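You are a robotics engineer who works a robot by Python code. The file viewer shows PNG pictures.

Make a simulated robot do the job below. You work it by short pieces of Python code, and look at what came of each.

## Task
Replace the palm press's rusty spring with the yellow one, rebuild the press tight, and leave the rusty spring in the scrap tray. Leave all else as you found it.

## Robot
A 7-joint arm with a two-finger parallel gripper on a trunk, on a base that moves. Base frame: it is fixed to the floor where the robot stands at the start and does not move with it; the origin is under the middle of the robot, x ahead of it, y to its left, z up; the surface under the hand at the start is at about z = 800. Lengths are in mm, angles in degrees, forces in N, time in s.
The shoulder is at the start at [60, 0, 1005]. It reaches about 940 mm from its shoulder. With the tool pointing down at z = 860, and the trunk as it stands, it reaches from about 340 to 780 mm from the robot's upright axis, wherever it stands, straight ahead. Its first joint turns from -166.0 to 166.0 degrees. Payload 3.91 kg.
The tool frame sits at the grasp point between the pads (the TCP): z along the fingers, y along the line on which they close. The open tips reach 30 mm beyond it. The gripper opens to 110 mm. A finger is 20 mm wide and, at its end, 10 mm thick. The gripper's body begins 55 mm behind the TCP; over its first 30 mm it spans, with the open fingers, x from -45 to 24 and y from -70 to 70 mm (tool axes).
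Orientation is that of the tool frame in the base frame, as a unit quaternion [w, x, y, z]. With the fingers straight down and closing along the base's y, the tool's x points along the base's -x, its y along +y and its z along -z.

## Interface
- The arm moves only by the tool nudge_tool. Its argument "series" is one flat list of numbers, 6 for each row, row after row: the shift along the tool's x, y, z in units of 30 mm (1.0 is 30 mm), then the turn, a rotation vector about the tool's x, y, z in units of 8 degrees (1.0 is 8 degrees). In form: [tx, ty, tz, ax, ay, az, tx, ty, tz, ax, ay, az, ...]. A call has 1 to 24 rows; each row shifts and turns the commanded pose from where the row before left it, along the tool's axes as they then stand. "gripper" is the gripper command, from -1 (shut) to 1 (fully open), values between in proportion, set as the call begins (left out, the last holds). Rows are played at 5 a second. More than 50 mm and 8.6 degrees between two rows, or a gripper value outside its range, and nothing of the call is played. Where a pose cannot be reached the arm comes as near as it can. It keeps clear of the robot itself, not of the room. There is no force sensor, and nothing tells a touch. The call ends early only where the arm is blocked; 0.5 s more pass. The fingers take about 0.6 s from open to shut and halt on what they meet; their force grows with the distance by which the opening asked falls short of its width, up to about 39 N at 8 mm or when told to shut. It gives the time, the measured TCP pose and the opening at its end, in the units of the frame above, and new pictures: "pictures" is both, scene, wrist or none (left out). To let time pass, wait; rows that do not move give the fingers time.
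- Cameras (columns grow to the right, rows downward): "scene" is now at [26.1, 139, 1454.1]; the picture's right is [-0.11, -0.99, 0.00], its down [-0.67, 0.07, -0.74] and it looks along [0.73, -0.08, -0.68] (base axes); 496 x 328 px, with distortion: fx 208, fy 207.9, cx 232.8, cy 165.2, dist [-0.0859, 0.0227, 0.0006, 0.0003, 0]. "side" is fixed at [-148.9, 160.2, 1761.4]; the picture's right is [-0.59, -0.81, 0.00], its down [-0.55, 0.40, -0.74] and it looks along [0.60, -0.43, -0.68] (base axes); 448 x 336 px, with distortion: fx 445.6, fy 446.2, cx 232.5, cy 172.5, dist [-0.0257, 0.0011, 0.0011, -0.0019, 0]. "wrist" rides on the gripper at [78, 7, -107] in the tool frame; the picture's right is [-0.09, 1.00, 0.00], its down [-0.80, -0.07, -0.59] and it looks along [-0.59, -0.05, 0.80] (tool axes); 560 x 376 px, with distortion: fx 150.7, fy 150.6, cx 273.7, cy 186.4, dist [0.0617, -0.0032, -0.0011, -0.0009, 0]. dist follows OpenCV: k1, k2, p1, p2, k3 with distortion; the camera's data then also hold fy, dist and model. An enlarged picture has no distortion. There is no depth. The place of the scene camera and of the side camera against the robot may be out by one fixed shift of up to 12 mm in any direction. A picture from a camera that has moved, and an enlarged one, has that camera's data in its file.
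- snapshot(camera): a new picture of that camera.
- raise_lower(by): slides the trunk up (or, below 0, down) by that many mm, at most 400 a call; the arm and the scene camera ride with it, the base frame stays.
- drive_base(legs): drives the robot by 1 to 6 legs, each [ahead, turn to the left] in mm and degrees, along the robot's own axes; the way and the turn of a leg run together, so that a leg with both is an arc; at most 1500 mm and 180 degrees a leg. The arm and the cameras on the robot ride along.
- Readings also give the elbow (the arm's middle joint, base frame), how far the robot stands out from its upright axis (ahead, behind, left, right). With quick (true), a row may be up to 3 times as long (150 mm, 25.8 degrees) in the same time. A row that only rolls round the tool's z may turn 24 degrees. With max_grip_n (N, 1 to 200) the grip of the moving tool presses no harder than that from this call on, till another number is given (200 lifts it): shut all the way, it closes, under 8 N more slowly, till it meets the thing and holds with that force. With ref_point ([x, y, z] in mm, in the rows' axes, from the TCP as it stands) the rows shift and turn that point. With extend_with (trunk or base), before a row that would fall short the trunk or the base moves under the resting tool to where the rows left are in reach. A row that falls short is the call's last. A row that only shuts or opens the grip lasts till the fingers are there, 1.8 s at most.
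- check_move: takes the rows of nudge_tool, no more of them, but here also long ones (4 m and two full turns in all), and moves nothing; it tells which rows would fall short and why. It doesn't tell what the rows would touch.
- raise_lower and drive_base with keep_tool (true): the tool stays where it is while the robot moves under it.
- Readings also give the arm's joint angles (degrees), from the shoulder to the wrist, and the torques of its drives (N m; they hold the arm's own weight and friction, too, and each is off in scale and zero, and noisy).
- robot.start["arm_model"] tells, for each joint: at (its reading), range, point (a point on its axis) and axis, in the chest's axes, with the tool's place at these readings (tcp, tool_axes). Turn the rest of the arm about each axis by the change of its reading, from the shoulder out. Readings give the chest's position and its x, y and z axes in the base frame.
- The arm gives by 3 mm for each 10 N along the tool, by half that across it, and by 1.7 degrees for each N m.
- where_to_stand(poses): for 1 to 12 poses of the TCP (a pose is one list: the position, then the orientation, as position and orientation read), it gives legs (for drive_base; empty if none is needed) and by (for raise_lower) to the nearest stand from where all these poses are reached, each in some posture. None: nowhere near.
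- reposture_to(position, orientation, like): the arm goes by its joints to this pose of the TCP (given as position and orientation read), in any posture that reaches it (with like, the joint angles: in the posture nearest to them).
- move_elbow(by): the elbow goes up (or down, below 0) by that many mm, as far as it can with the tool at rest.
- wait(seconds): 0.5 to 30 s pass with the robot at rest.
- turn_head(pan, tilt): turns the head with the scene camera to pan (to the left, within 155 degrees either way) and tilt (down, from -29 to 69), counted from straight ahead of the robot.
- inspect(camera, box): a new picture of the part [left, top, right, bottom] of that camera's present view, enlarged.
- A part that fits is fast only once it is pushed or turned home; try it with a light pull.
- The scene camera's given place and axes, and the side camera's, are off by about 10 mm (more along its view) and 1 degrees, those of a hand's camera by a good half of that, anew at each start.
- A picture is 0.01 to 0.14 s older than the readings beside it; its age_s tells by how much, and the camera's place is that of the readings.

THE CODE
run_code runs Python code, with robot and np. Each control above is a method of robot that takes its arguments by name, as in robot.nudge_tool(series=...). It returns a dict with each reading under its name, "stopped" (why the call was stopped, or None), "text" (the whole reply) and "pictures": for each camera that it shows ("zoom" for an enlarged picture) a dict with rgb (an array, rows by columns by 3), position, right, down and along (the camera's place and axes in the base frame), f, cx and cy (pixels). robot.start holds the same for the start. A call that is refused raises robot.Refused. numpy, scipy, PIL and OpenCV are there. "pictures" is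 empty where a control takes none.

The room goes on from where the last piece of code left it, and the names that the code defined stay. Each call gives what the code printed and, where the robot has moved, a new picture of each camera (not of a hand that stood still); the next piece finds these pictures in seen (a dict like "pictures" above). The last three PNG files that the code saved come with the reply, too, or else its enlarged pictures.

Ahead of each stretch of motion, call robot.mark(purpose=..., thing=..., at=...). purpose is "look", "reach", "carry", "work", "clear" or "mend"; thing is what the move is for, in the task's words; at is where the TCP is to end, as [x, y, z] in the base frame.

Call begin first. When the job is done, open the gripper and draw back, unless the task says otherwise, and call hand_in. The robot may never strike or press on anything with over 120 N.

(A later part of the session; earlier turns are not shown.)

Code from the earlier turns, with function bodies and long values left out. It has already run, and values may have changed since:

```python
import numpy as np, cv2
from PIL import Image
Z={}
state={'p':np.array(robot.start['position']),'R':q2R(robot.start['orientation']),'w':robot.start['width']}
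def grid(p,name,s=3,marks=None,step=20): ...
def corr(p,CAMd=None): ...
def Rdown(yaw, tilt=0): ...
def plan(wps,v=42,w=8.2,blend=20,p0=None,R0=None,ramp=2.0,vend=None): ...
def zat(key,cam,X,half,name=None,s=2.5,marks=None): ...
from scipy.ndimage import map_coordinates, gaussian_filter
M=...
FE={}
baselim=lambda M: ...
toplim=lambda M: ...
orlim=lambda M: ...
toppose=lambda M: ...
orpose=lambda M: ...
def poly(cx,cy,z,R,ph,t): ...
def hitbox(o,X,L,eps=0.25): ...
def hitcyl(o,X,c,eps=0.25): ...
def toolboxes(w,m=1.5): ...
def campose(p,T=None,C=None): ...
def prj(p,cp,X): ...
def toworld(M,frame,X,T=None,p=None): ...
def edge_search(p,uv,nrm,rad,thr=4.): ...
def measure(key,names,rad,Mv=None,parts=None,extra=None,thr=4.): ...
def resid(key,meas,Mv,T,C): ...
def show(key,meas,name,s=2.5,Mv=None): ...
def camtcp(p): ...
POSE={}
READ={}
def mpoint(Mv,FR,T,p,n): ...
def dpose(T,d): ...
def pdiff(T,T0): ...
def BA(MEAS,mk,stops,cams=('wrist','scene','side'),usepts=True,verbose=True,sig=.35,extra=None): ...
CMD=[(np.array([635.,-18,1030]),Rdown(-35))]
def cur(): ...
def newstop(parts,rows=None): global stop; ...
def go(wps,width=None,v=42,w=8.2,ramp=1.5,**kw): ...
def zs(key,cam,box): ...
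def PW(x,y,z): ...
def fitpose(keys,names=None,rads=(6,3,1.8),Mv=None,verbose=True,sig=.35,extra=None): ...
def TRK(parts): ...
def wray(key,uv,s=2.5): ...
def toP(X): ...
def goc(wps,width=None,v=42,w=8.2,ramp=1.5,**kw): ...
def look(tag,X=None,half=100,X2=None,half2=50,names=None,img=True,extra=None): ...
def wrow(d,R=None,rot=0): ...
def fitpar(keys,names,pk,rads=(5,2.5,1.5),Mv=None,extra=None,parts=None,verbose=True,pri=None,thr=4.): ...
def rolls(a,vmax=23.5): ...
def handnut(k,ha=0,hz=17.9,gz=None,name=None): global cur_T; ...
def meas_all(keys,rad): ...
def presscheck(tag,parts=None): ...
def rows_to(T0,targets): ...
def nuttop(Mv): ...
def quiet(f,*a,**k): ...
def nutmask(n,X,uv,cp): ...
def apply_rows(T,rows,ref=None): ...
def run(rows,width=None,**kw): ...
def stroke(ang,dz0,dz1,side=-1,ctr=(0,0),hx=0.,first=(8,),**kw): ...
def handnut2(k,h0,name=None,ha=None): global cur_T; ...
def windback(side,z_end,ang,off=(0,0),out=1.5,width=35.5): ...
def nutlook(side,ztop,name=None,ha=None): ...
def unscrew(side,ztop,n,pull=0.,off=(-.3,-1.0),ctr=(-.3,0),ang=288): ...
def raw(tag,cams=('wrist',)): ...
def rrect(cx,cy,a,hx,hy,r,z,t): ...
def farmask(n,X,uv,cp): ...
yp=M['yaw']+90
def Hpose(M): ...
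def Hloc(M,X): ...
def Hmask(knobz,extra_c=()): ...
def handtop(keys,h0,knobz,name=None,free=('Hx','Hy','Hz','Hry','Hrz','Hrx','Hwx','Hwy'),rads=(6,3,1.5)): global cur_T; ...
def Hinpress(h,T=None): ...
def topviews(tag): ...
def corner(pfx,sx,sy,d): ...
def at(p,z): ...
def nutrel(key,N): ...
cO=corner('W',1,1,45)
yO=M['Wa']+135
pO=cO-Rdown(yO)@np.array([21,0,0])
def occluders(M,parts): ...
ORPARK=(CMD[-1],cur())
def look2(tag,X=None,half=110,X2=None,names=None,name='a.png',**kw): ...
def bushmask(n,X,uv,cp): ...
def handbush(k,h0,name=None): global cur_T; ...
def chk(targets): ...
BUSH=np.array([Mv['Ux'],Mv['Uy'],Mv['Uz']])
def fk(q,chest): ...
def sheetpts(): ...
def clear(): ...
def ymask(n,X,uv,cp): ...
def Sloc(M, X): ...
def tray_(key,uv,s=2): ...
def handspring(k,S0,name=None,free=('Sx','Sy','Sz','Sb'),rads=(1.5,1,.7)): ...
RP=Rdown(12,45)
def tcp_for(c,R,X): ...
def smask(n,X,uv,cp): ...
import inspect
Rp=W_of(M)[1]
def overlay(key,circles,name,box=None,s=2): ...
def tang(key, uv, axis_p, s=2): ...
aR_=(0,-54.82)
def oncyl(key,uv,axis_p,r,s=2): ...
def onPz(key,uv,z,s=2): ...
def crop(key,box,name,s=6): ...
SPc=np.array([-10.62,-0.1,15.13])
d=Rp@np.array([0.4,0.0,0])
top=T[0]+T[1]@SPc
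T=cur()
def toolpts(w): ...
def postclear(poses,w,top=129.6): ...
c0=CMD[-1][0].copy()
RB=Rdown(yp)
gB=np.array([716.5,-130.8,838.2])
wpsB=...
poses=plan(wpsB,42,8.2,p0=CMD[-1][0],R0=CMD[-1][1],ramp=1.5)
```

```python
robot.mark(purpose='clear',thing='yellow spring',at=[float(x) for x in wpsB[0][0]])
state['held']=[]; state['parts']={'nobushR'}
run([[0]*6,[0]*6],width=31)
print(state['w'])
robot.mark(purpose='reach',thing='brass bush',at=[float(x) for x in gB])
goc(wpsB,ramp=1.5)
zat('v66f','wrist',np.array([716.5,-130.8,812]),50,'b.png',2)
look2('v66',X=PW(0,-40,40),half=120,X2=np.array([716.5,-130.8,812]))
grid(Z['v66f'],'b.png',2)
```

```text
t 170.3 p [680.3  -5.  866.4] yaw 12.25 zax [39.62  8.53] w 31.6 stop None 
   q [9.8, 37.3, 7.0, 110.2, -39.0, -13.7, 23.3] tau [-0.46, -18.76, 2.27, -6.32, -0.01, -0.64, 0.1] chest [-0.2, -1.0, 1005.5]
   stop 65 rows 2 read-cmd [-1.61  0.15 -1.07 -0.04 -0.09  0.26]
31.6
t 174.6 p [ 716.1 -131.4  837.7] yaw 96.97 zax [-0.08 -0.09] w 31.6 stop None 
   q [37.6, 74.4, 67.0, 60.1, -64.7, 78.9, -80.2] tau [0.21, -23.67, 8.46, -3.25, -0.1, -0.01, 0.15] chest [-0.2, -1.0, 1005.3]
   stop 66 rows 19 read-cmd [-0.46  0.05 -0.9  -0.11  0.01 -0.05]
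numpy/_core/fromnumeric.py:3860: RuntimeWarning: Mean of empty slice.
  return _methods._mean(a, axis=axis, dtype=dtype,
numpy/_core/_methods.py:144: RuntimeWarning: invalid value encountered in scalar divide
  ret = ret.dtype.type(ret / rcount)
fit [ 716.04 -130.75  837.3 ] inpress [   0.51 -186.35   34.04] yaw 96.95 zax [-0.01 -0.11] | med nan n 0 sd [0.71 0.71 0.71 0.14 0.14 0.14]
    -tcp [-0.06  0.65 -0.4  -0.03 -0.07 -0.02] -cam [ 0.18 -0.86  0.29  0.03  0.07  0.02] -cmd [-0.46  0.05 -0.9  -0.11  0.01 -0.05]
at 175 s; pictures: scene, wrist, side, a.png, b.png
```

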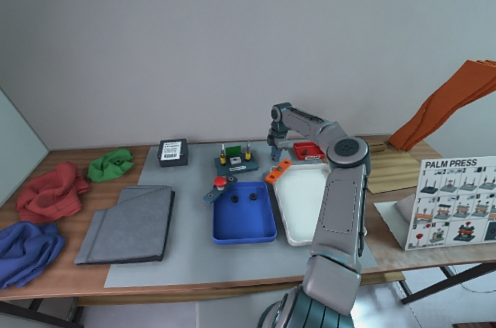

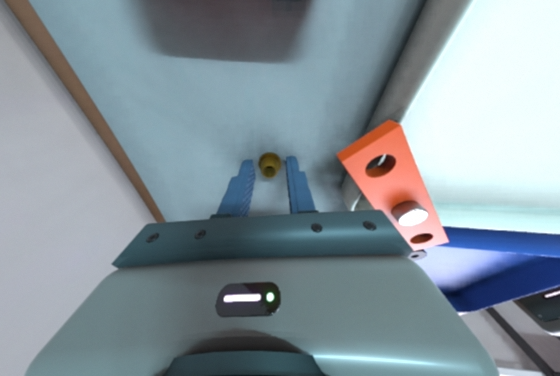

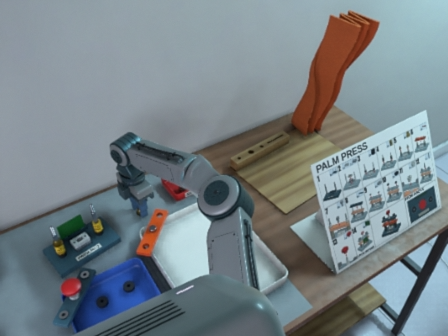

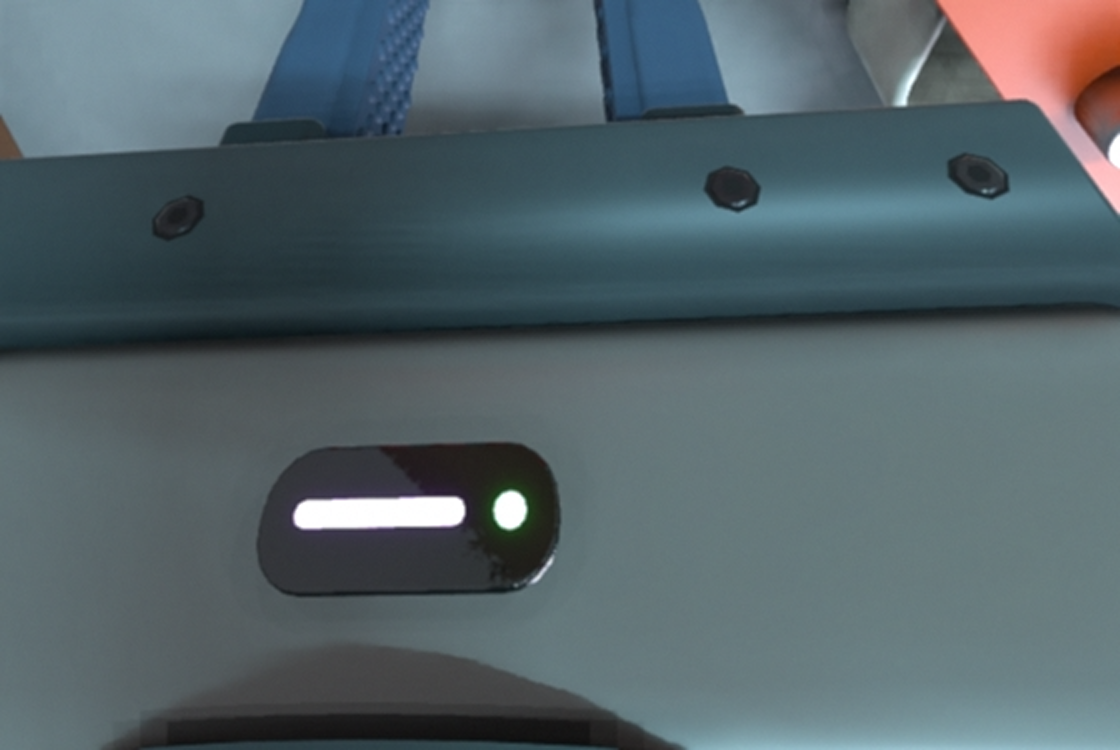

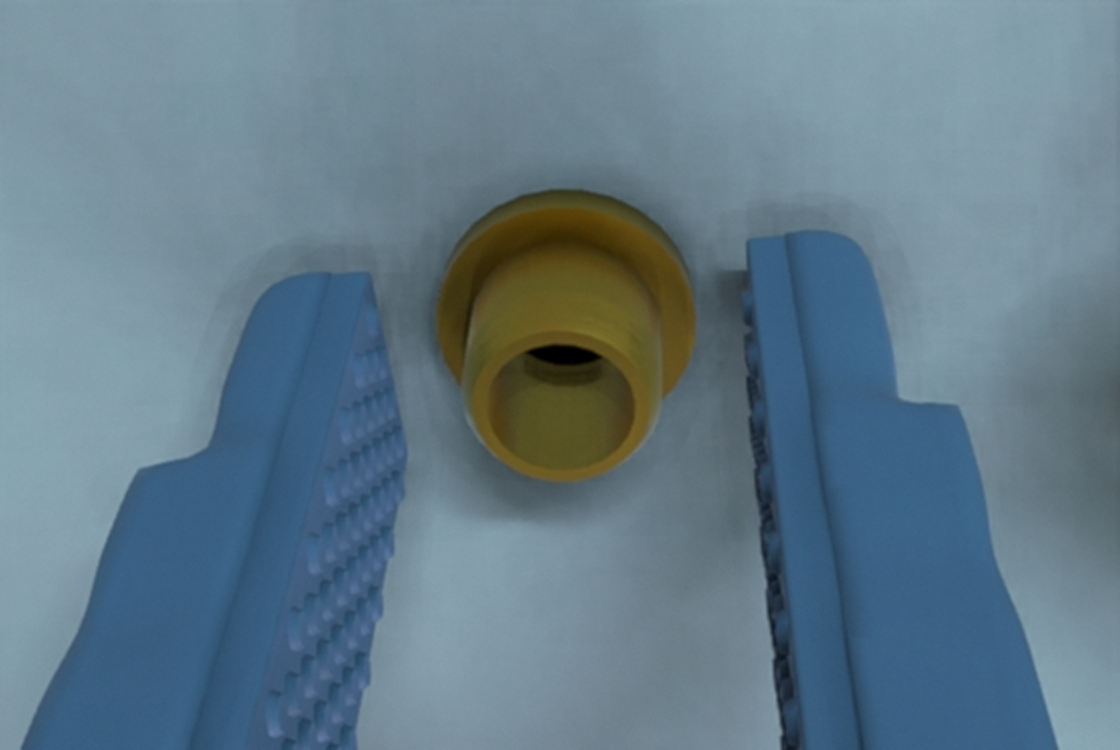

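```python
robot.mark(purpose='reach',thing='brass bush',at=[float(x) for x in gB])
run([[0]*6],width=0,max_grip_n=22)
print(state['w'])
T=cur(); zat('v67f','wrist',T[0]+T[1]@np.array([0,0,28]),46)
print([ (k,FE[k]) for k in ('hfl0',)])
import types
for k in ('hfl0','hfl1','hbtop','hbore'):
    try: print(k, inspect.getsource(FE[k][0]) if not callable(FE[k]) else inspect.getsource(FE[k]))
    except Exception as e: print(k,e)
Mb=handbush('v67f',[0,0,T[0][2]-800.9,1.],'a.png')
zat('v67s','scene',PW(0,0,50),35,'b.png',2)
```

```text
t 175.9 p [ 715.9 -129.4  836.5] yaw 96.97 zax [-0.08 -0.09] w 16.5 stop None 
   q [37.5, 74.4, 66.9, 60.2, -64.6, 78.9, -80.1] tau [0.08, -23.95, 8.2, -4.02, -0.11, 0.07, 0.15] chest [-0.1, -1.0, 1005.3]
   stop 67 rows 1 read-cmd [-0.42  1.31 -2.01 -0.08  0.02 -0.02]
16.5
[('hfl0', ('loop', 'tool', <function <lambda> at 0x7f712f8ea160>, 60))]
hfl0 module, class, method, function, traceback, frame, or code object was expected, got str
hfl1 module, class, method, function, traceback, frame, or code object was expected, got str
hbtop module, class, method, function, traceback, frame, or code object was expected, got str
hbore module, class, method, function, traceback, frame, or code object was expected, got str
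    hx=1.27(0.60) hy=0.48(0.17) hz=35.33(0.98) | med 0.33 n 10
at 176 s; pictures: scene, wrist, side, a.png, b.png
```

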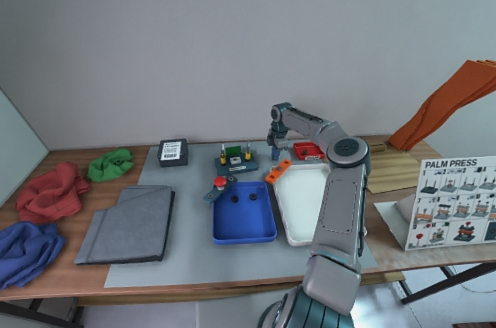

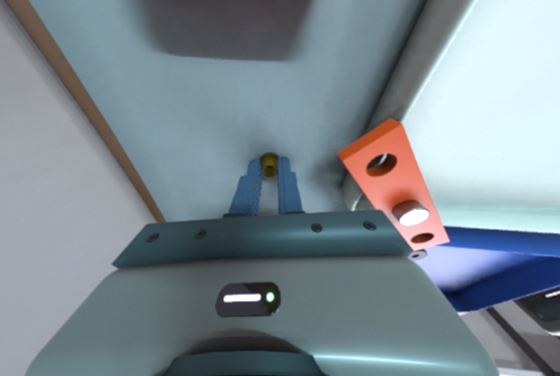

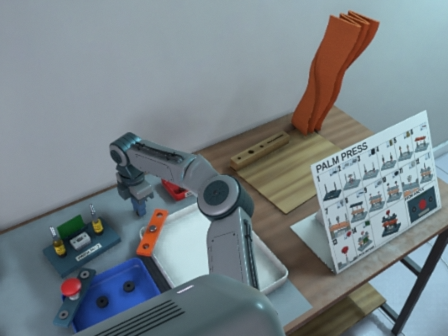

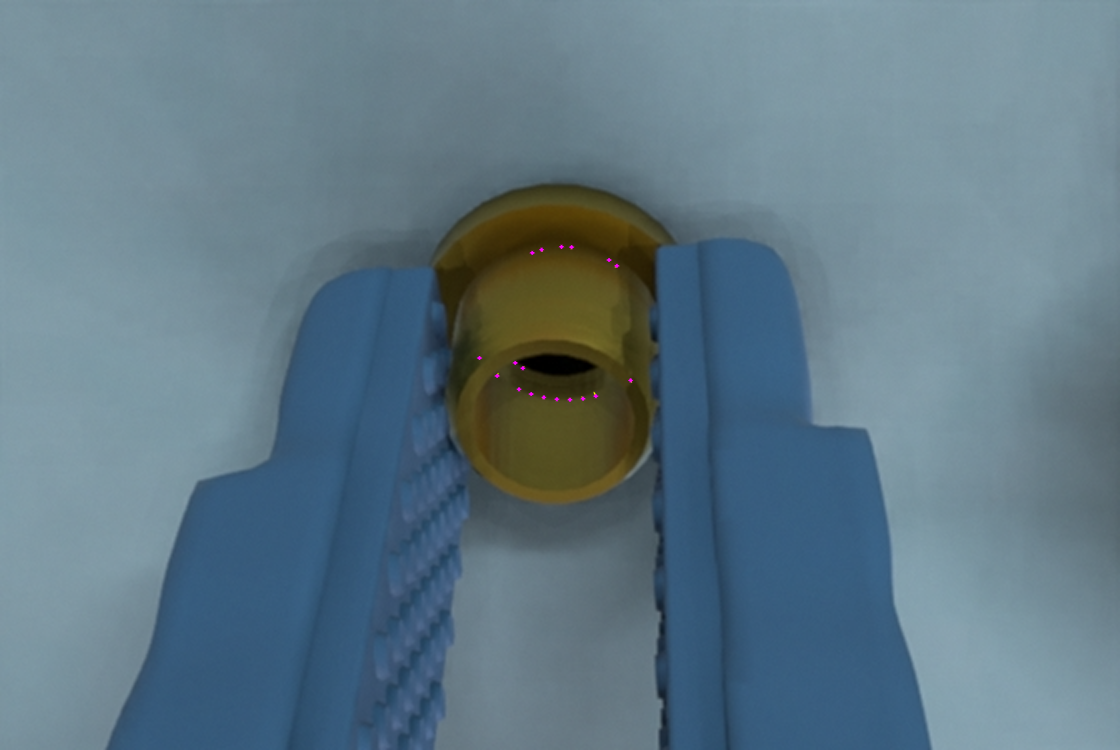

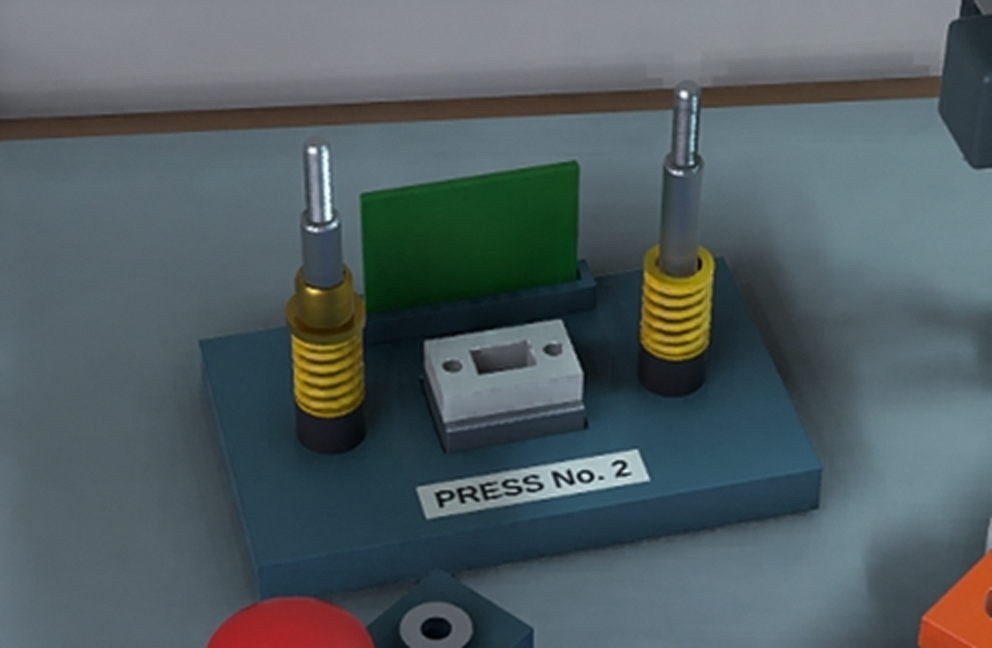

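```python
for k in ('hfl0','hfl1','hbtop','hbore'):
    X=FE[k][2](dict(M,hx=0,hy=0,hz=0),np.linspace(0,1,8,endpoint=False)) if FE[k][2].__code__.co_argcount==2 else FE[k][2](dict(M,hx=0,hy=0,hz=0))
    X=np.array(X); print(k,X.shape,X[:,2].mean().round(2),np.hypot(X[:,0],X[:,1]).mean().round(2))
print([k for k in Z if k.startswith(('w4','w5','b4','b5'))])
```

```text
Traceback (most recent call last):
  File "code78", line 2, in <module>
    X=FE[k][2](dict(M,hx=0,hy=0,hz=0),np.linspace(0,1,8,endpoint=False)) if FE[k][2].__code__.co_argcount==2 else FE[k][2](dict(M,hx=0,hy=0,hz=0))
      ~~~~~~~~^^^^^^^^^^^^^^^^^^^^^^^^^^^^^^^^^^^^^^^^^^^^^^^^^^^^^^^^^^
  File "code53", line 5, in <lambda>
    FE['hfl0']=('loop','tool',lambda M,t:circ(M['hx'],M['hy'],M['hz']+M['Bh'],M['flr'],t),60)
                                         ~~~~^^^^^^^^^^^^^^^^^^^^^^^^^^^^^^^^^^^^^^^^^^^^
IndexError: too many indices for array: array is 1-dimensional, but 2 were indexed
at 176 s; pictures: none, as the robot has not moved
```

```python
Mb=handbush('v67f',[0,0,19.4,.7],'a.png')
for k,p in Z.items():
    if isinstance(p,dict) and p.get('cam')=='wrist' and 42<=p.get('stop',-1)<=52: print(k,p['stop'],p['w'],toP(POSE[p['stop']][0]).round(1),round(p['f']))
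```

```text
hx=0.11(0.07) hy=-0.19(0.03) hz=21.20(0.14) | med 0.17 n 46
w42 42 45.5 [ 0.  22.5 95.2] 316
w42t 42 45.5 [ 0.  22.5 95.2] 436
w42tb 42 45.5 [ 0.  22.5 95.2] 572
w42tw 42 45.5 [ 0.  22.5 95.2] 877
w43 43 45.5 [-0.3 20.9 99.4] 315
w43t 43 45.5 [-0.3 20.9 99.4] 436
w43tb 43 45.5 [-0.3 20.9 99.4] 572
w43tw 43 45.5 [-0.3 20.9 99.4] 877
w43p 43 45.5 [-0.3 20.9 99.4] 944
w43l 43 45.5 [-0.3 20.9 99.4] 901
w44 44 35.6 [  1.   22.8 120.7] 316
r45wr 45 35.6 [-123.9 -139.6   65.1] 226
w45t 45 35.6 [-123.9 -139.6   65.1] 436
w45tb 45 35.6 [-123.9 -139.6   65.1] 572
w45tw 45 35.6 [-123.9 -139.6   65.1] 877
w45 45 35.6 [-123.9 -139.6   65.1] 429
w45b 45 35.6 [-123.9 -139.6   65.1] 792
w45c 45 35.6 [-123.9 -139.6   65.1] 782
w46t 46 46.2 [-123.9 -139.5   64. ] 436
w46tb 46 46.2 [-123.9 -139.5   64. ] 572
w46tw 46 46.2 [-123.9 -139.5   64. ] 877
w47 47 46.2 [ -3.4 -57.8 180.6] 390
w47f 47 46.2 [ -3.4 -57.8 180.6] 774
w48 48 32.6 [ -0.3 -56.5 100.3] 388
w48f 48 32.6 [ -0.3 -56.5 100.3] 848
w49 49 16.5 [  0.2 -57.  121.7] 388
w49f 49 16.5 [  0.2 -57.  121.7] 836
w50f 50 16.5 [   1.5 -188.2   37.5] 917
r50wr 50 16.5 [   1.5 -188.2   37.5] 226
w51f 51 32.5 [   0.8 -188.2   37.7] 917
w52 52 32.5 [ -0.3 -54.1  81.4] 390
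w52f 52 32.5 [ -0.3 -54.1  81.4] 836
at 176 s; pictures: a.png
```

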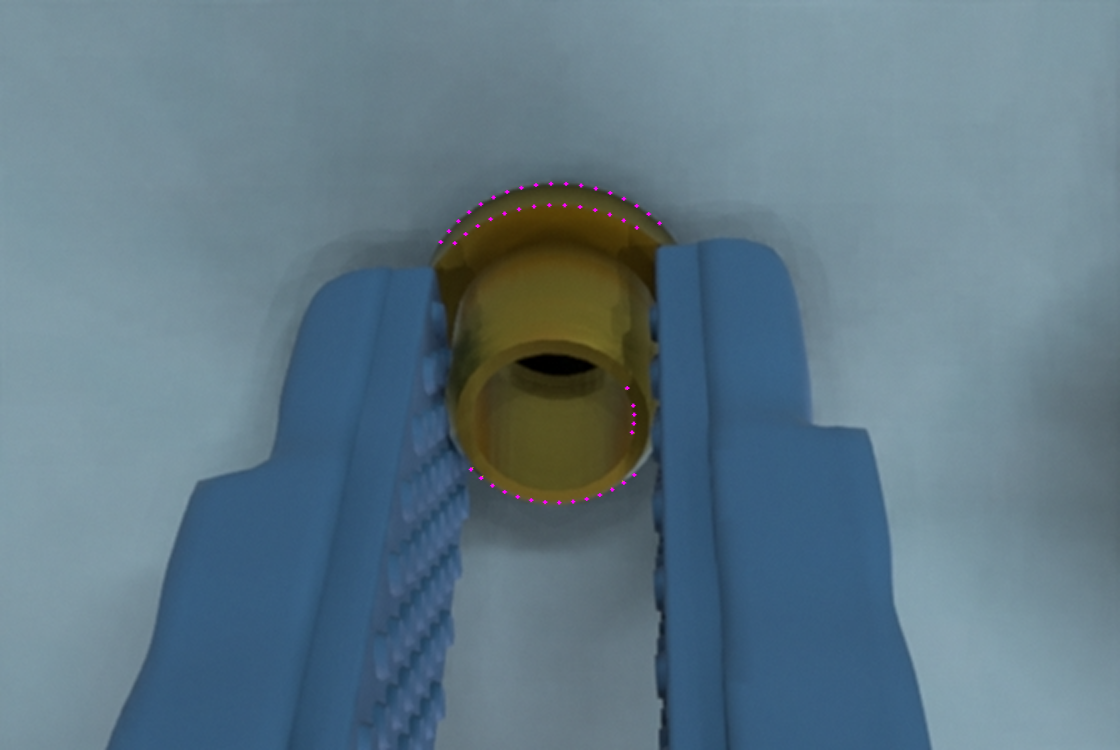

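```python
for k,hz in (('w48f',20.6),('w49f',20.6),('w50f',20.6),('w51f',22.5),('v66f',20.5),('v67f',20.5)):
    T=POSE[Z[k]['stop']]; h=T[1].T@((PW(0,-54.82,79.7) if k in('w48f','w49f') else np.array([716.5,-130.8,817.9]))-T[0])
    Mb=handbush(k,[h[0] if k!='v67f' else 0,h[1] if k!='v67f' else 0,hz,3.])
    X=T[0]+T[1]@np.array([Mb['hx'],Mb['hy'],Mb['hz']]); print(k,'expected',h.round(2),'top in press',toP(X).round(2),'world',X.round(2))
for st in (50,51,66,67): print(st,READ[st]['tcp'][0],READ[st]['cam'][0].round(1),POSE[st][0].round(1))
```

```text
hx=-2.97(0.11) hy=-0.68(0.03) hz=22.66(0.23) | med 0.20 n 52
w48f expected [-1.78 -0.38 20.57] top in press [  0.3  -53.64  77.6 ] world [699.67   0.95 880.85]
    hx=-2.70(0.12) hy=-0.34(0.05) hz=21.89(0.23) | med 0.22 n 38
w49f expected [-2.26  0.13 41.95] top in press [  0.49 -54.32  99.76] world [699.94   0.3  903.01]
    hx=-2.40(0.08) hy=-0.27(0.03) hz=21.25(0.15) | med 0.16 n 43
w50f expected [-1.78  0.52 22.86] top in press [   1.73 -185.83   16.25] world [ 717.2  -130.08  819.51]
    hx=-2.92(0.08) hy=-0.26(0.03) hz=25.74(0.16) | med 0.27 n 61
w51f expected [-1.8  -0.12 23.08] top in press [   1.09 -185.35   11.98] world [ 716.51 -129.68  815.24]
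    hx=-0.36(0.08) hy=-0.57(0.03) hz=22.06(0.16) | med 0.21 n 61
v66f expected [ 0.07 -0.45 19.4 ] top in press [   1.07 -186.04   11.99] world [ 716.57 -130.36  815.24]
    hx=0.05(0.08) hy=-0.20(0.03) hz=21.32(0.15) | med 0.17 n 46
v67f expected [ 1.32 -0.26 18.3 ] top in press [   0.89 -185.19   11.62] world [ 716.28 -129.55  814.88]
50 [ 717.4 -132.6  840.4] [ 716.9 -132.1  841.2] [ 717.2 -132.4  840.8]
51 [ 716.  -132.5  840.9] [ 717.  -132.3  841.2] [ 716.6 -132.5  841. ]
66 [ 716.1 -131.4  837.7] [ 715.9 -129.9  837. ] [ 716.  -130.7  837.3]
67 [ 715.9 -129.4  836.5] [ 716.1 -129.4  836. ] [ 716.1 -129.5  836.2]
at 176 s; pictures: none, as the robot has not moved
```

```python
hB=np.array([1.0,-0.1,36.2])
state['held']=[((-12,14),(-13,13),(18,37))]
hovB=PW(0,-54.82,138.5)-RB@hB
robot.mark(purpose='carry',thing='brass bush',at=[float(x) for x in PW(0,-54.82,62.7)-RB@hB])
c0=CMD[-1][0].copy()
wp=[(c0+[0,0,25],RB,20),(PW(0,-155,140),RB,40),(PW(0,-105,183),RB,40),(hovB+[0,0,6]+Rp@np.array([0,-8,0]),RB,25),(hovB,RB,6)]
poses=plan(wp,42,8.2,p0=CMD[-1][0],R0=CMD[-1][1],ramp=1.5); print(len(poses)); print([toP(p+R@hB).round(0).tolist() for p,R in poses])
goc(wp,ramp=1.5)
look2('v68',X=PW(0,-30,60),half=110)
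T=cur(); print('bush bottom',toP(T[0]+T[1]@hB).round(2))
Mb=handbush('v68f',[0.1,-.2,21.2,3.],'b.png')
```

```text
10
[[1.0, -187.0, 6.0], [1.0, -185.0, 27.0], [1.0, -173.0, 60.0], [0.0, -157.0, 96.0], [0.0, -131.0, 125.0], [0.0, -102.0, 143.0], [0.0, -77.0, 145.0], [0.0, -62.0, 143.0], [-0.0, -56.0, 140.0], [0.0, -55.0, 139.0]]
t 178.3 p [696.8   1.5 977.5] yaw 96.97 zax [-0.08 -0.09] w 16.5 stop None 
   q [29.4, 62.0, 71.7, 62.9, -57.1, 88.1, -68.7] tau [0.04, -21.9, 8.32, -4.42, -0.09, -0.03, 0.11] chest [-0.2, -1.0, 1005.5]
   stop 68 rows 10 read-cmd [-1.14  1.6  -0.93 -0.1   0.06 -0.02]
fit [698.27   1.54 977.9 ] inpress [ -1.02 -52.88 174.65] yaw 96.92 zax [ 0.11 -0.23] | med 0.28 n 243 sd [0.09 0.28 0.32 0.1  0.05 0.05]
    -tcp [ 1.47  0.04  0.4  -0.14 -0.18 -0.05] -cam [-1.12 -1.83  1.25 -0.12 -0.14 -0.07] -cmd [-1.03  0.82 -0.05 -0.23 -0.11 -0.08]
bush bottom [ -0.87 -54.03 138.45]
    hx=0.16(0.08) hy=-0.25(0.03) hz=21.13(0.15) | med 0.21 n 43
at 178 s; pictures: scene, wrist, side, a.png, b.png
```

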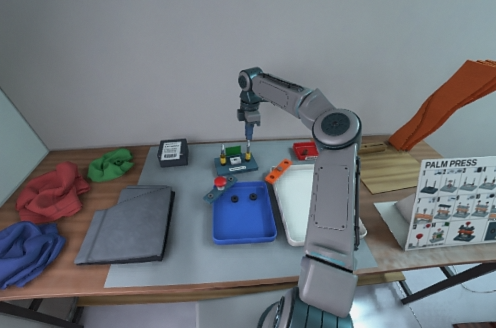

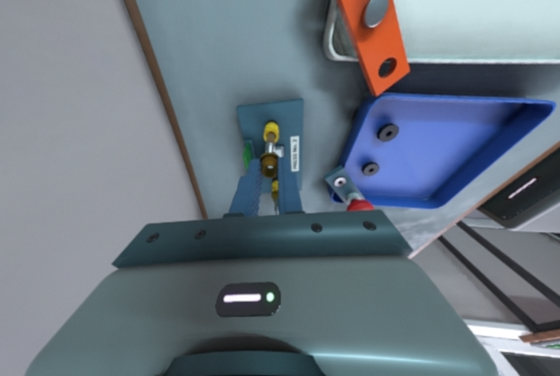

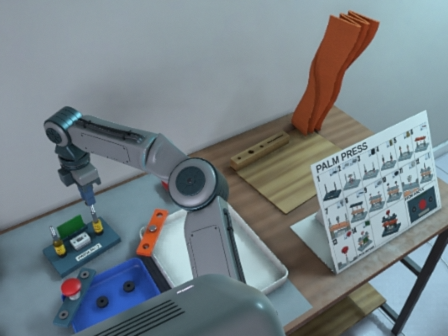

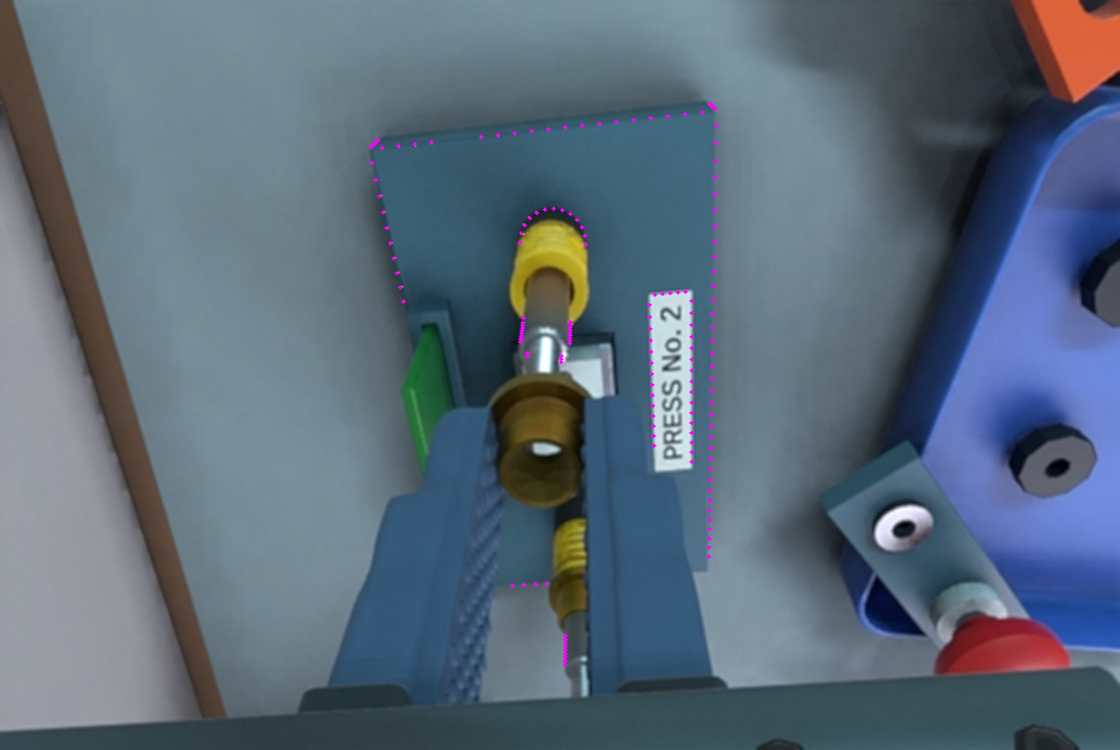

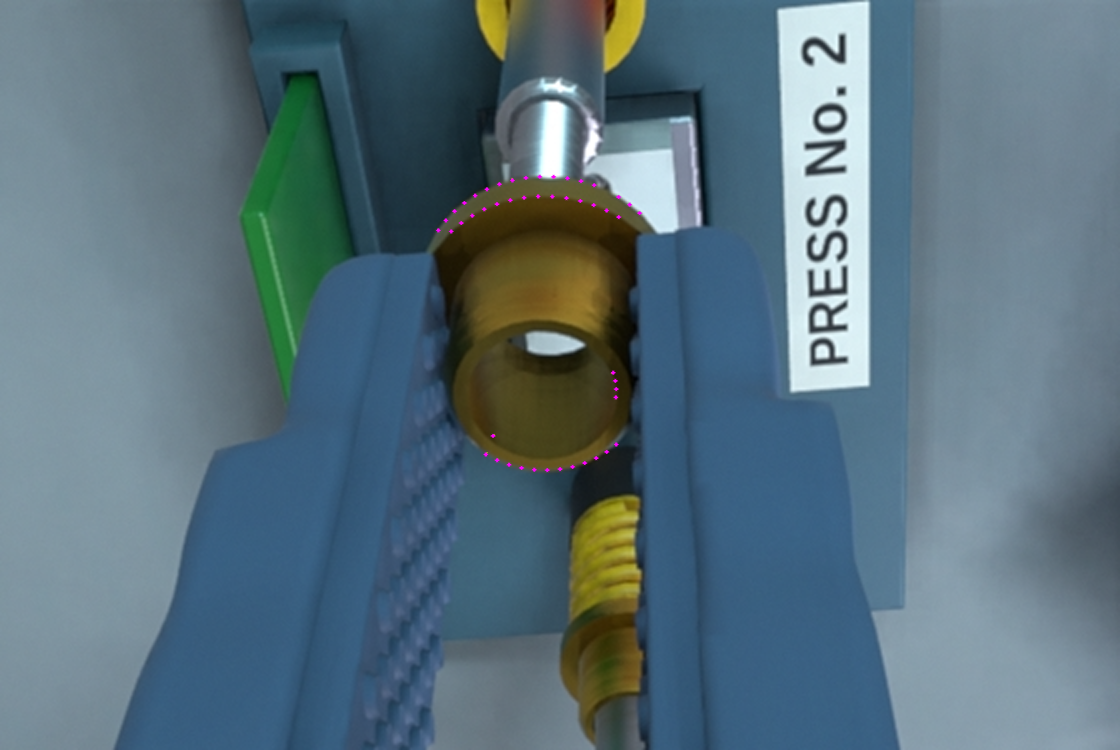

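```python
zat('v68s','scene',PW(0,-54.8,130),20); zat('v68d','side',PW(0,-54.8,130),20)
c0=CMD[-1][0].copy(); d=Rp@np.array([0.87,-0.8,0])
goc([(c0+d+[0,0,-5],None,5),(c0+d+[0,0,-28],None,11),(c0+d+[0,0,-33.6],None,4)],ramp=1.2)
look2('v69',X=PW(0,-30,60),half=120)
T=cur(); print('bush bottom',toP(T[0]+T[1]@hB).round(2))
Mb=handbush('v69f',[0.1,-.2,21.2,3.],'b.png')
zat('v69s','scene',PW(0,-54.8,105),20); zat('v69d','side',PW(0,-54.8,105),20)
def pair(keys,name,s=2):
    ims=[cv2.resize(Z[k]['rgb'],None,fx=s,fy=s,interpolation=cv2.INTER_CUBIC) for k in keys]; H=max(i.shape[0] for i in ims)
    Image.fromarray(np.hstack([np.pad(i,((0,H-i.shape[0]),(0,4),(0,0))) for i in ims])).save(name)
pair(['v69s','v69d'],'c.png',1.5); print(Z['v69s']['f'],Z['v69d']['f'])
```

```text
t 180.0 p [699.6   1.1 942.8] yaw 96.97 zax [-0.08 -0.09] w 16.5 stop None 
   q [30.2, 64.6, 71.5, 65.3, -59.3, 85.4, -67.4] tau [-0.25, -22.05, 8.18, -4.58, -0.05, 0.11, 0.03] chest [-0.2, -1.0, 1005.6]
   stop 69 rows 6 read-cmd [-0.49  1.11 -1.4  -0.11  0.1  -0.01]
fit [699.76   0.29 945.  ] inpress [  0.31 -54.31 141.74] yaw 96.98 zax [ 0.1  -0.24] | med 0.35 n 254 sd [0.05 0.15 0.2  0.05 0.04 0.05]
    -tcp [ 0.16 -0.81  2.2  -0.16 -0.18  0.01] -cam [-0.05 -1.11  1.79 -0.1  -0.22 -0.03] -cmd [-0.49  0.26  0.64 -0.24 -0.1  -0.02]
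bush bottom [  0.46 -55.47 105.55]
    hx=-0.17(0.10) hy=-0.29(0.04) hz=21.83(0.20) | med 0.20 n 41
2566.1 4932.7
at 180 s; pictures: scene, wrist, side, a.png, b.png, c.png
```

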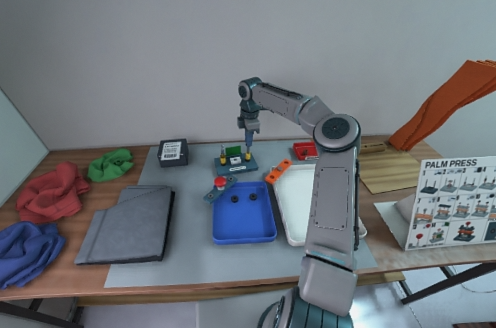

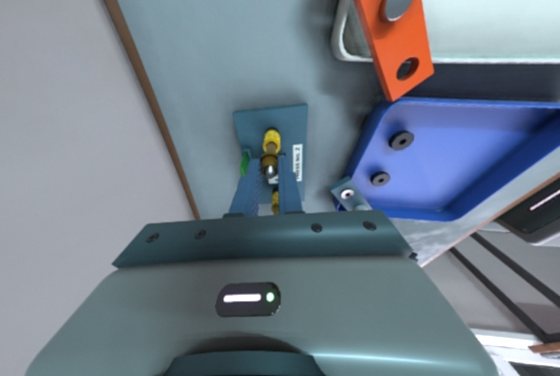

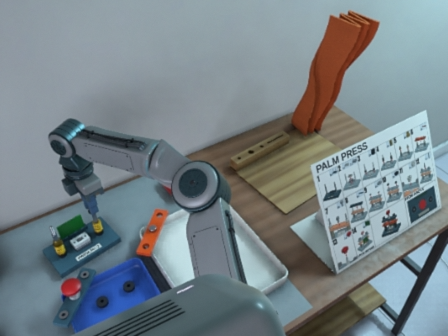

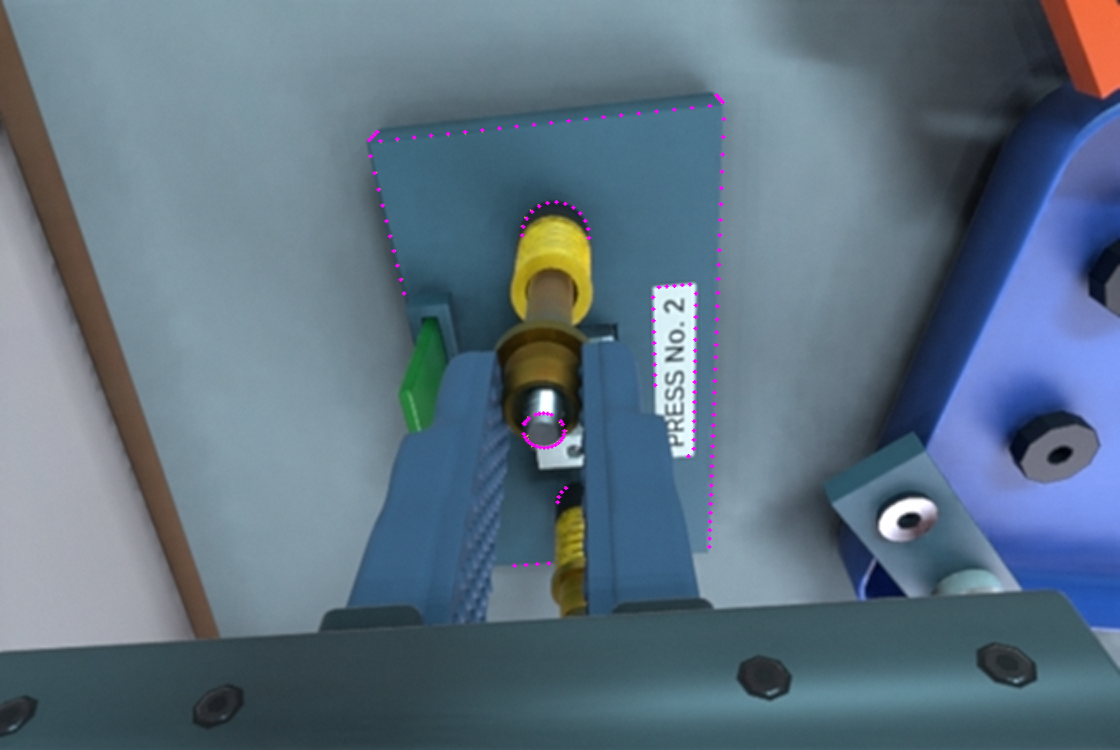

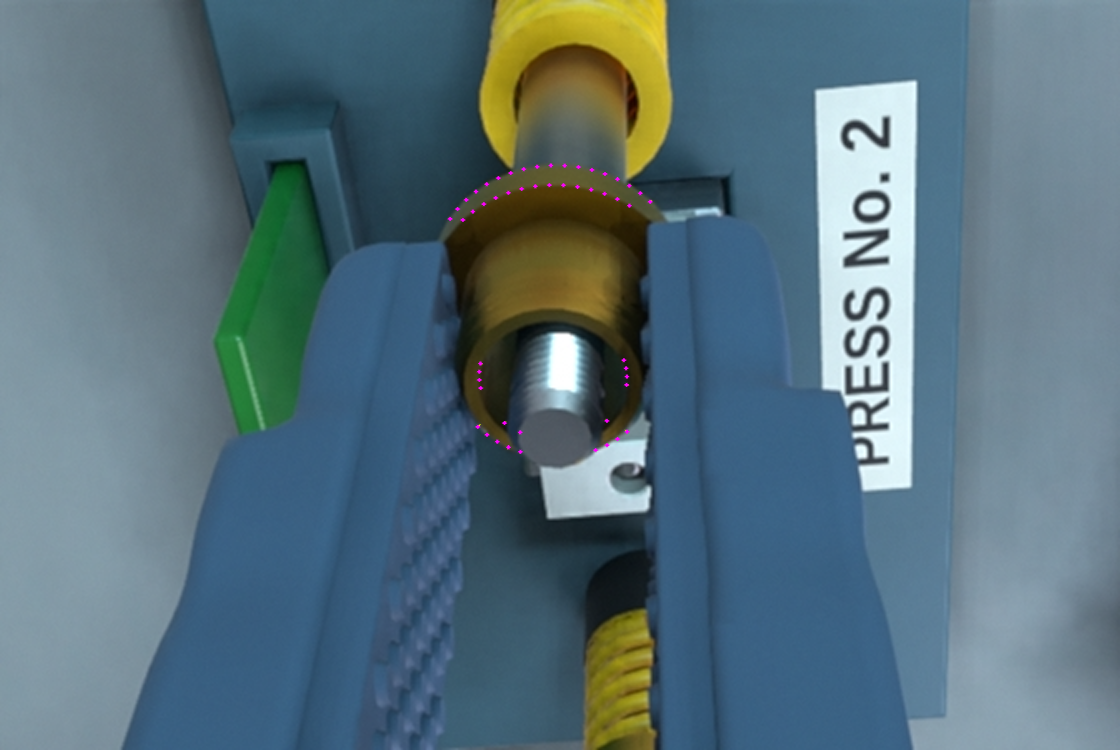

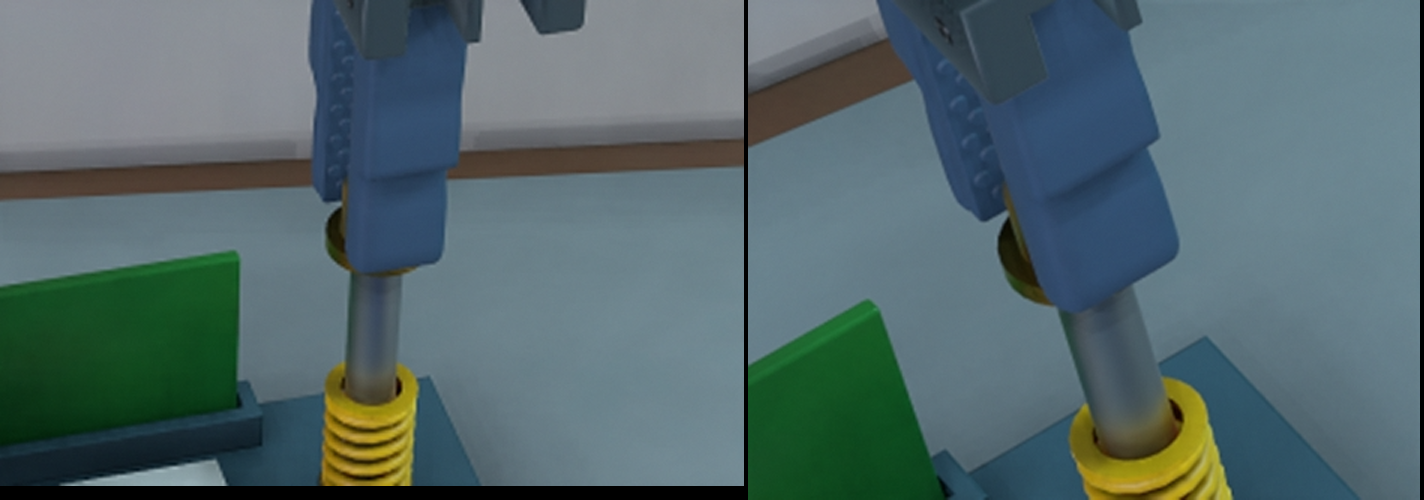

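```python
def fproj(key,X):
    c=corr(Z[key]); d=np.atleast_2d(X)-c['position']; z=d@c['along']; return np.c_[c['cx']+c['f']*(d@c['right'])/z,c['cy']+c['f']*(d@c['down'])/z]
def silprof(key,axis_p,z0,z1,rng=16,step=.1,vz=0):
    # colour profile across a vertical cylinder, averaged over z
    c=corr(Z[key]); ax=PW(axis_p[0],axis_p[1],(z0+z1)/2); d=ax-c['position']; n=np.array([-d[1],d[0],0]); n/=np.linalg.norm(n)
    s=np.arange(-rng,rng+step,step); im=Z[key]['rgb'].astype(float); out=0
    zs_=np.linspace(z0,z1,9)
    for z in zs_:
        uv=fproj(key,PW(axis_p[0],axis_p[1],z)+s[:,None]*n); out=out+np.stack([map_coordinates(im[...,k],[uv[:,1],uv[:,0]],order=3) for k in range(3)],1)
    return s,out/len(zs_)
def rect(key,axis_p,z0,z1,rng=25,ppm=12):
    c=corr(Z[key]); ax=PW(axis_p[0],axis_p[1],(z0+z1)/2); d=ax-c['position']; n=np.array([-d[1],d[0],0]); n/=np.linalg.norm(n)
    s=np.arange(rng,-rng,-1/ppm); zz=np.arange(z1,z0,-1/ppm*1.5); S,ZZ=np.meshgrid(s,zz)
    X=PW(axis_p[0],axis_p[1],0)+S.reshape(-1,1)*n+ZZ.reshape(-1,1)*np.array([0,0,1.]); uv=fproj(key,X).astype(np.float32)
    return cv2.remap(Z[key]['rgb'],uv[:,0].reshape(S.shape),uv[:,1].reshape(S.shape),cv2.INTER_CUBIC)
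Image.fromarray(np.hstack([rect(k,aR_,55,140) for k in('v69s','v69d')])).save('a.png')
def edges(s,P,wins):
    g=np.linalg.norm(np.gradient(gaussian_filter(P,(2,0)),axis=0),axis=1); out=[]
    for a,b in wins:
        m=(s>=a)&(s<=b); i=np.argmax(np.where(m,g,0)); out.append(round(float(s[i]),2))
    return out
for k in('v69s','v69d'):
    for z0,z1 in((76,82),(83,89),(90,95)):
        s,P=silprof(k,aR_,z0,z1); print(k,z0,edges(s,P,[(-10,-2),(2,10)]))
    for z0,z1 in((103,105),(105,107),(107,109),(109,111),(111,113)):
        s,P=silprof(k,aR_,z0,z1,20); print(k,'fl',z0,edges(s,P,[(9,17)]))
```

```text
v69s 76 [-6.1, 5.6]
v69s 83 [-6.2, 5.7]
v69s 90 [-6.2, 5.5]
v69s fl 103 [11.5]
v69s fl 105 [11.4]
v69s fl 107 [11.5]
v69s fl 109 [11.2]
v69s fl 111 [10.3]
v69d 76 [-6.0, 5.8]
v69d 83 [-6.0, 5.8]
v69d 90 [-6.0, 5.8]
v69d fl 103 [11.5]
v69d fl 105 [11.5]
v69d fl 107 [11.5]
v69d fl 109 [11.3]
v69d fl 111 [10.9]
at 180 s; pictures: a.png
```

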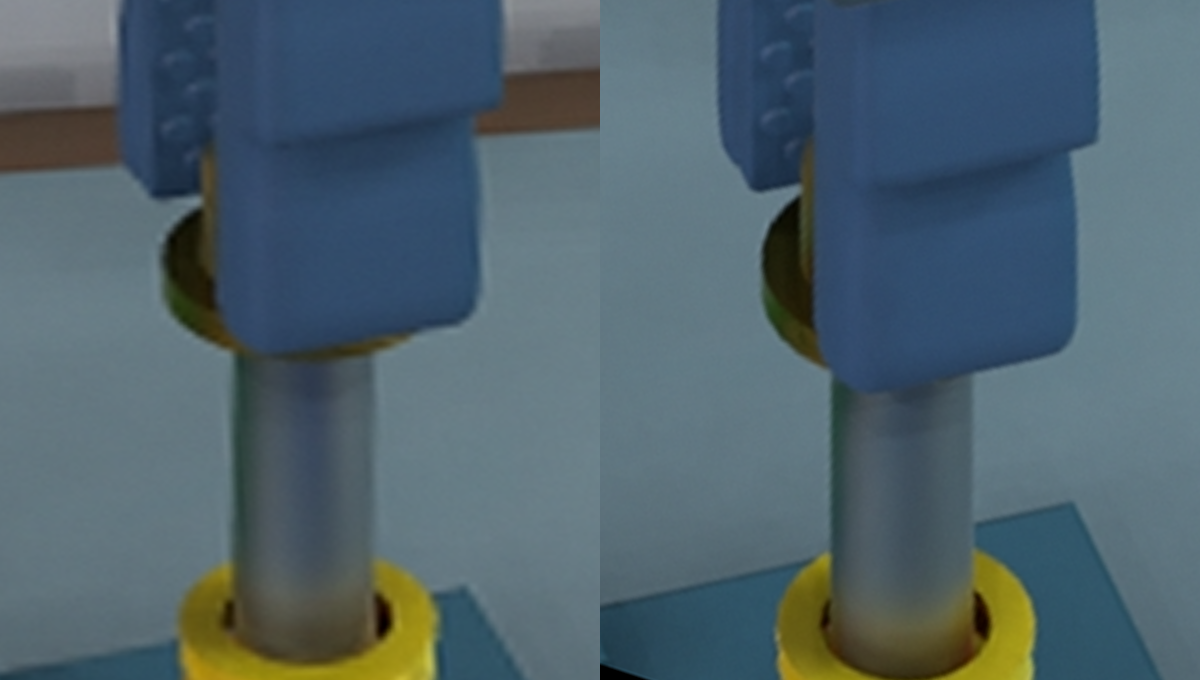

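```python
c0=CMD[-1][0].copy(); d=Rp@np.array([-0.35,0.35,0])
goc([(c0+d+[0,0,-1.5],None,1.5),(c0+d+[0,0,-7],None,2.2)],ramp=0.6)
look2('v70',X=PW(0,-30,60),half=120,name=None)
T=cur(); print('bush bottom',toP(T[0]+T[1]@hB).round(2))
Mb=handbush('v70f',[0.1,-.2,21.2,3.],'b.png')
```

```text
t 181.4 p [699.3   0.9 938.6] yaw 96.97 zax [-0.08 -0.09] w 16.5 stop None 
   q [30.2, 64.9, 71.1, 65.8, -59.4, 84.7, -67.1] tau [-0.6, -21.73, 8.38, -4.29, -0.09, -0.05, 0.09] chest [-0.2, -1.0, 1005.6]
   stop 70 rows 5 read-cmd [ 0.05  0.66  0.26 -0.14  0.07 -0.05]
fit [699.56   0.28 938.98] inpress [  0.11 -54.29 135.72] yaw 96.94 zax [ 0.23 -0.13] | med 0.30 n 262 sd [0.04 0.15 0.21 0.05 0.03 0.05]
    -tcp [ 0.26 -0.62  0.38 -0.04 -0.3  -0.03] -cam [-0.85 -1.03  2.25  0.07 -0.3   0.02] -cmd [-0.3  -0.06  1.62 -0.12 -0.23 -0.06]
bush bottom [  0.34 -55.39  99.53]
    hx=-0.33(0.11) hy=-0.35(0.04) hz=22.18(0.23) | med 0.23 n 44
at 181 s; pictures: scene, wrist, side, b.png
```

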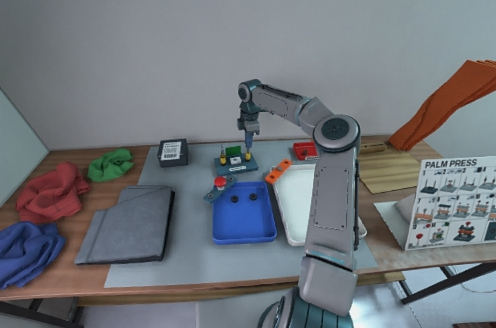

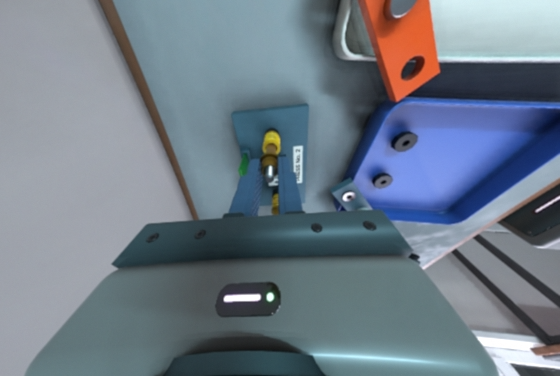

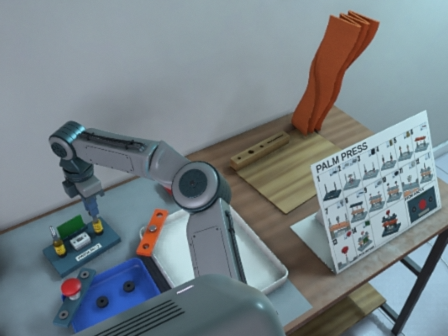

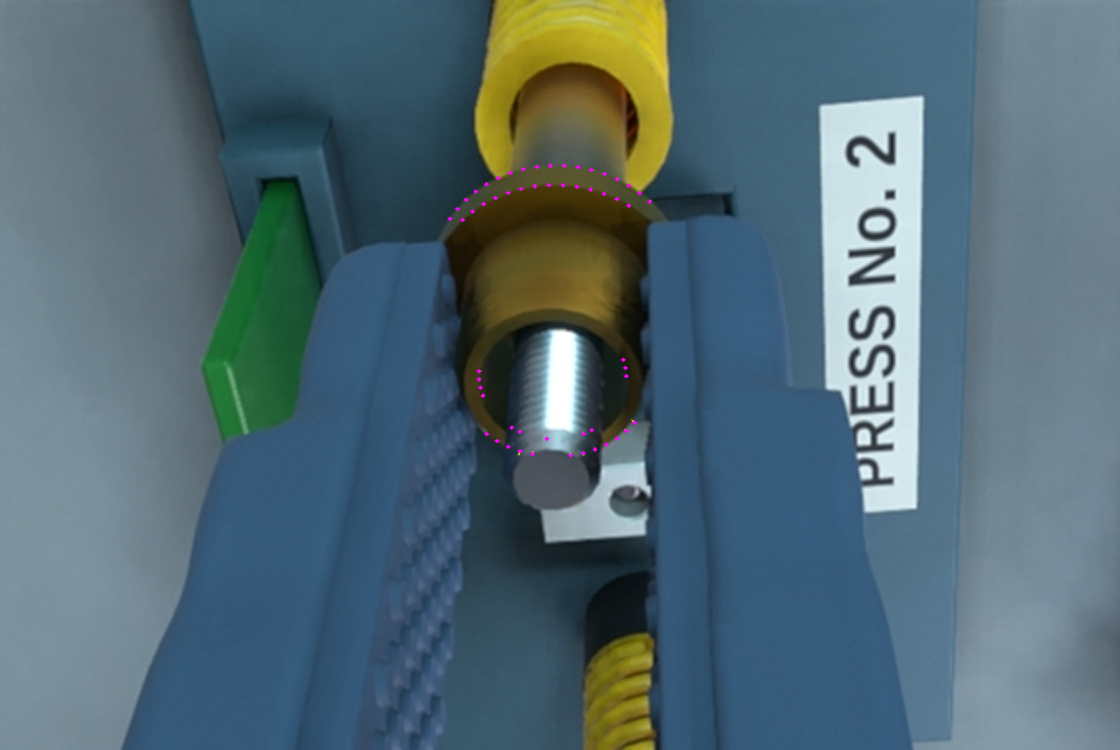

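```python
c0=CMD[-1][0].copy(); d=Rp@np.array([0.0,0.3,0])
goc([(c0+d+[0,0,-31],None,11),(c0+d+[0,0,-36.5],None,3.5)],ramp=1.2)
look2('v71',X=PW(0,-30,50),half=130,name=None)
T=cur(); print('bush bottom',toP(T[0]+T[1]@hB).round(2))
Mb=handbush('v71f',[0.1,-.2,21.2,3.],'b.png')
zat('v71s','scene',PW(0,0,60),30,'a.png',2)
print(ORPARK,pO,yO,cO)
```

```text
t 182.7 p [699.8   1.3 903.7] yaw 96.97 zax [ 0.01 -0.16] w 16.5 stop None 
   q [30.4, 66.7, 69.1, 68.0, -60.4, 81.1, -66.1] tau [-1.76, -20.47, 8.16, -2.96, 0.15, -0.31, 0.11] chest [-0.4, -1.2, 1005.6]
   stop 71 rows 6 read-cmd [ 0.31  0.46  2.25 -0.18 -0.   -0.06]
fit [699.57   0.65 903.73] inpress [  0.17 -53.92 100.48] yaw 96.81 zax [ 0.18 -0.23] | med 0.32 n 249 sd [0.02 0.13 0.15 0.06 0.03 0.05]
    -tcp [-0.23 -0.65  0.03 -0.07 -0.17 -0.16] -cam [-0.79 -0.45  1.11 -0.03 -0.18 -0.1 ] -cmd [-0.26  0.01  2.88 -0.23 -0.18 -0.19]
bush bottom [  0.36 -55.08  64.28]
    hx=-0.28(0.23) hy=-0.28(0.05) hz=22.02(0.50) | med 0.11 n 34
((array([587.44813402, -99.50565791, 867.7       ]), array([[ 0.67837818, -0.7347129 , -0.        ],
       [-0.7347129 , -0.67837818,  0.        ],
       [ 0.        ,  0.        , -1.        ]])), (array([586.8524179 , -99.35246261, 867.3055426 ]), array([[ 0.68063947, -0.73261691,  0.00153856],
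       [-0.73261719, -0.68063272,  0.0033393 ],
       [-0.00139923, -0.00340003, -0.99999324]]))) [587.44813402 -99.50565791   0.        ] 132.71703788326658 [ 601.69407579 -114.93462882    0.        ]
at 183 s; pictures: scene, wrist, side, b.png, a.png
```

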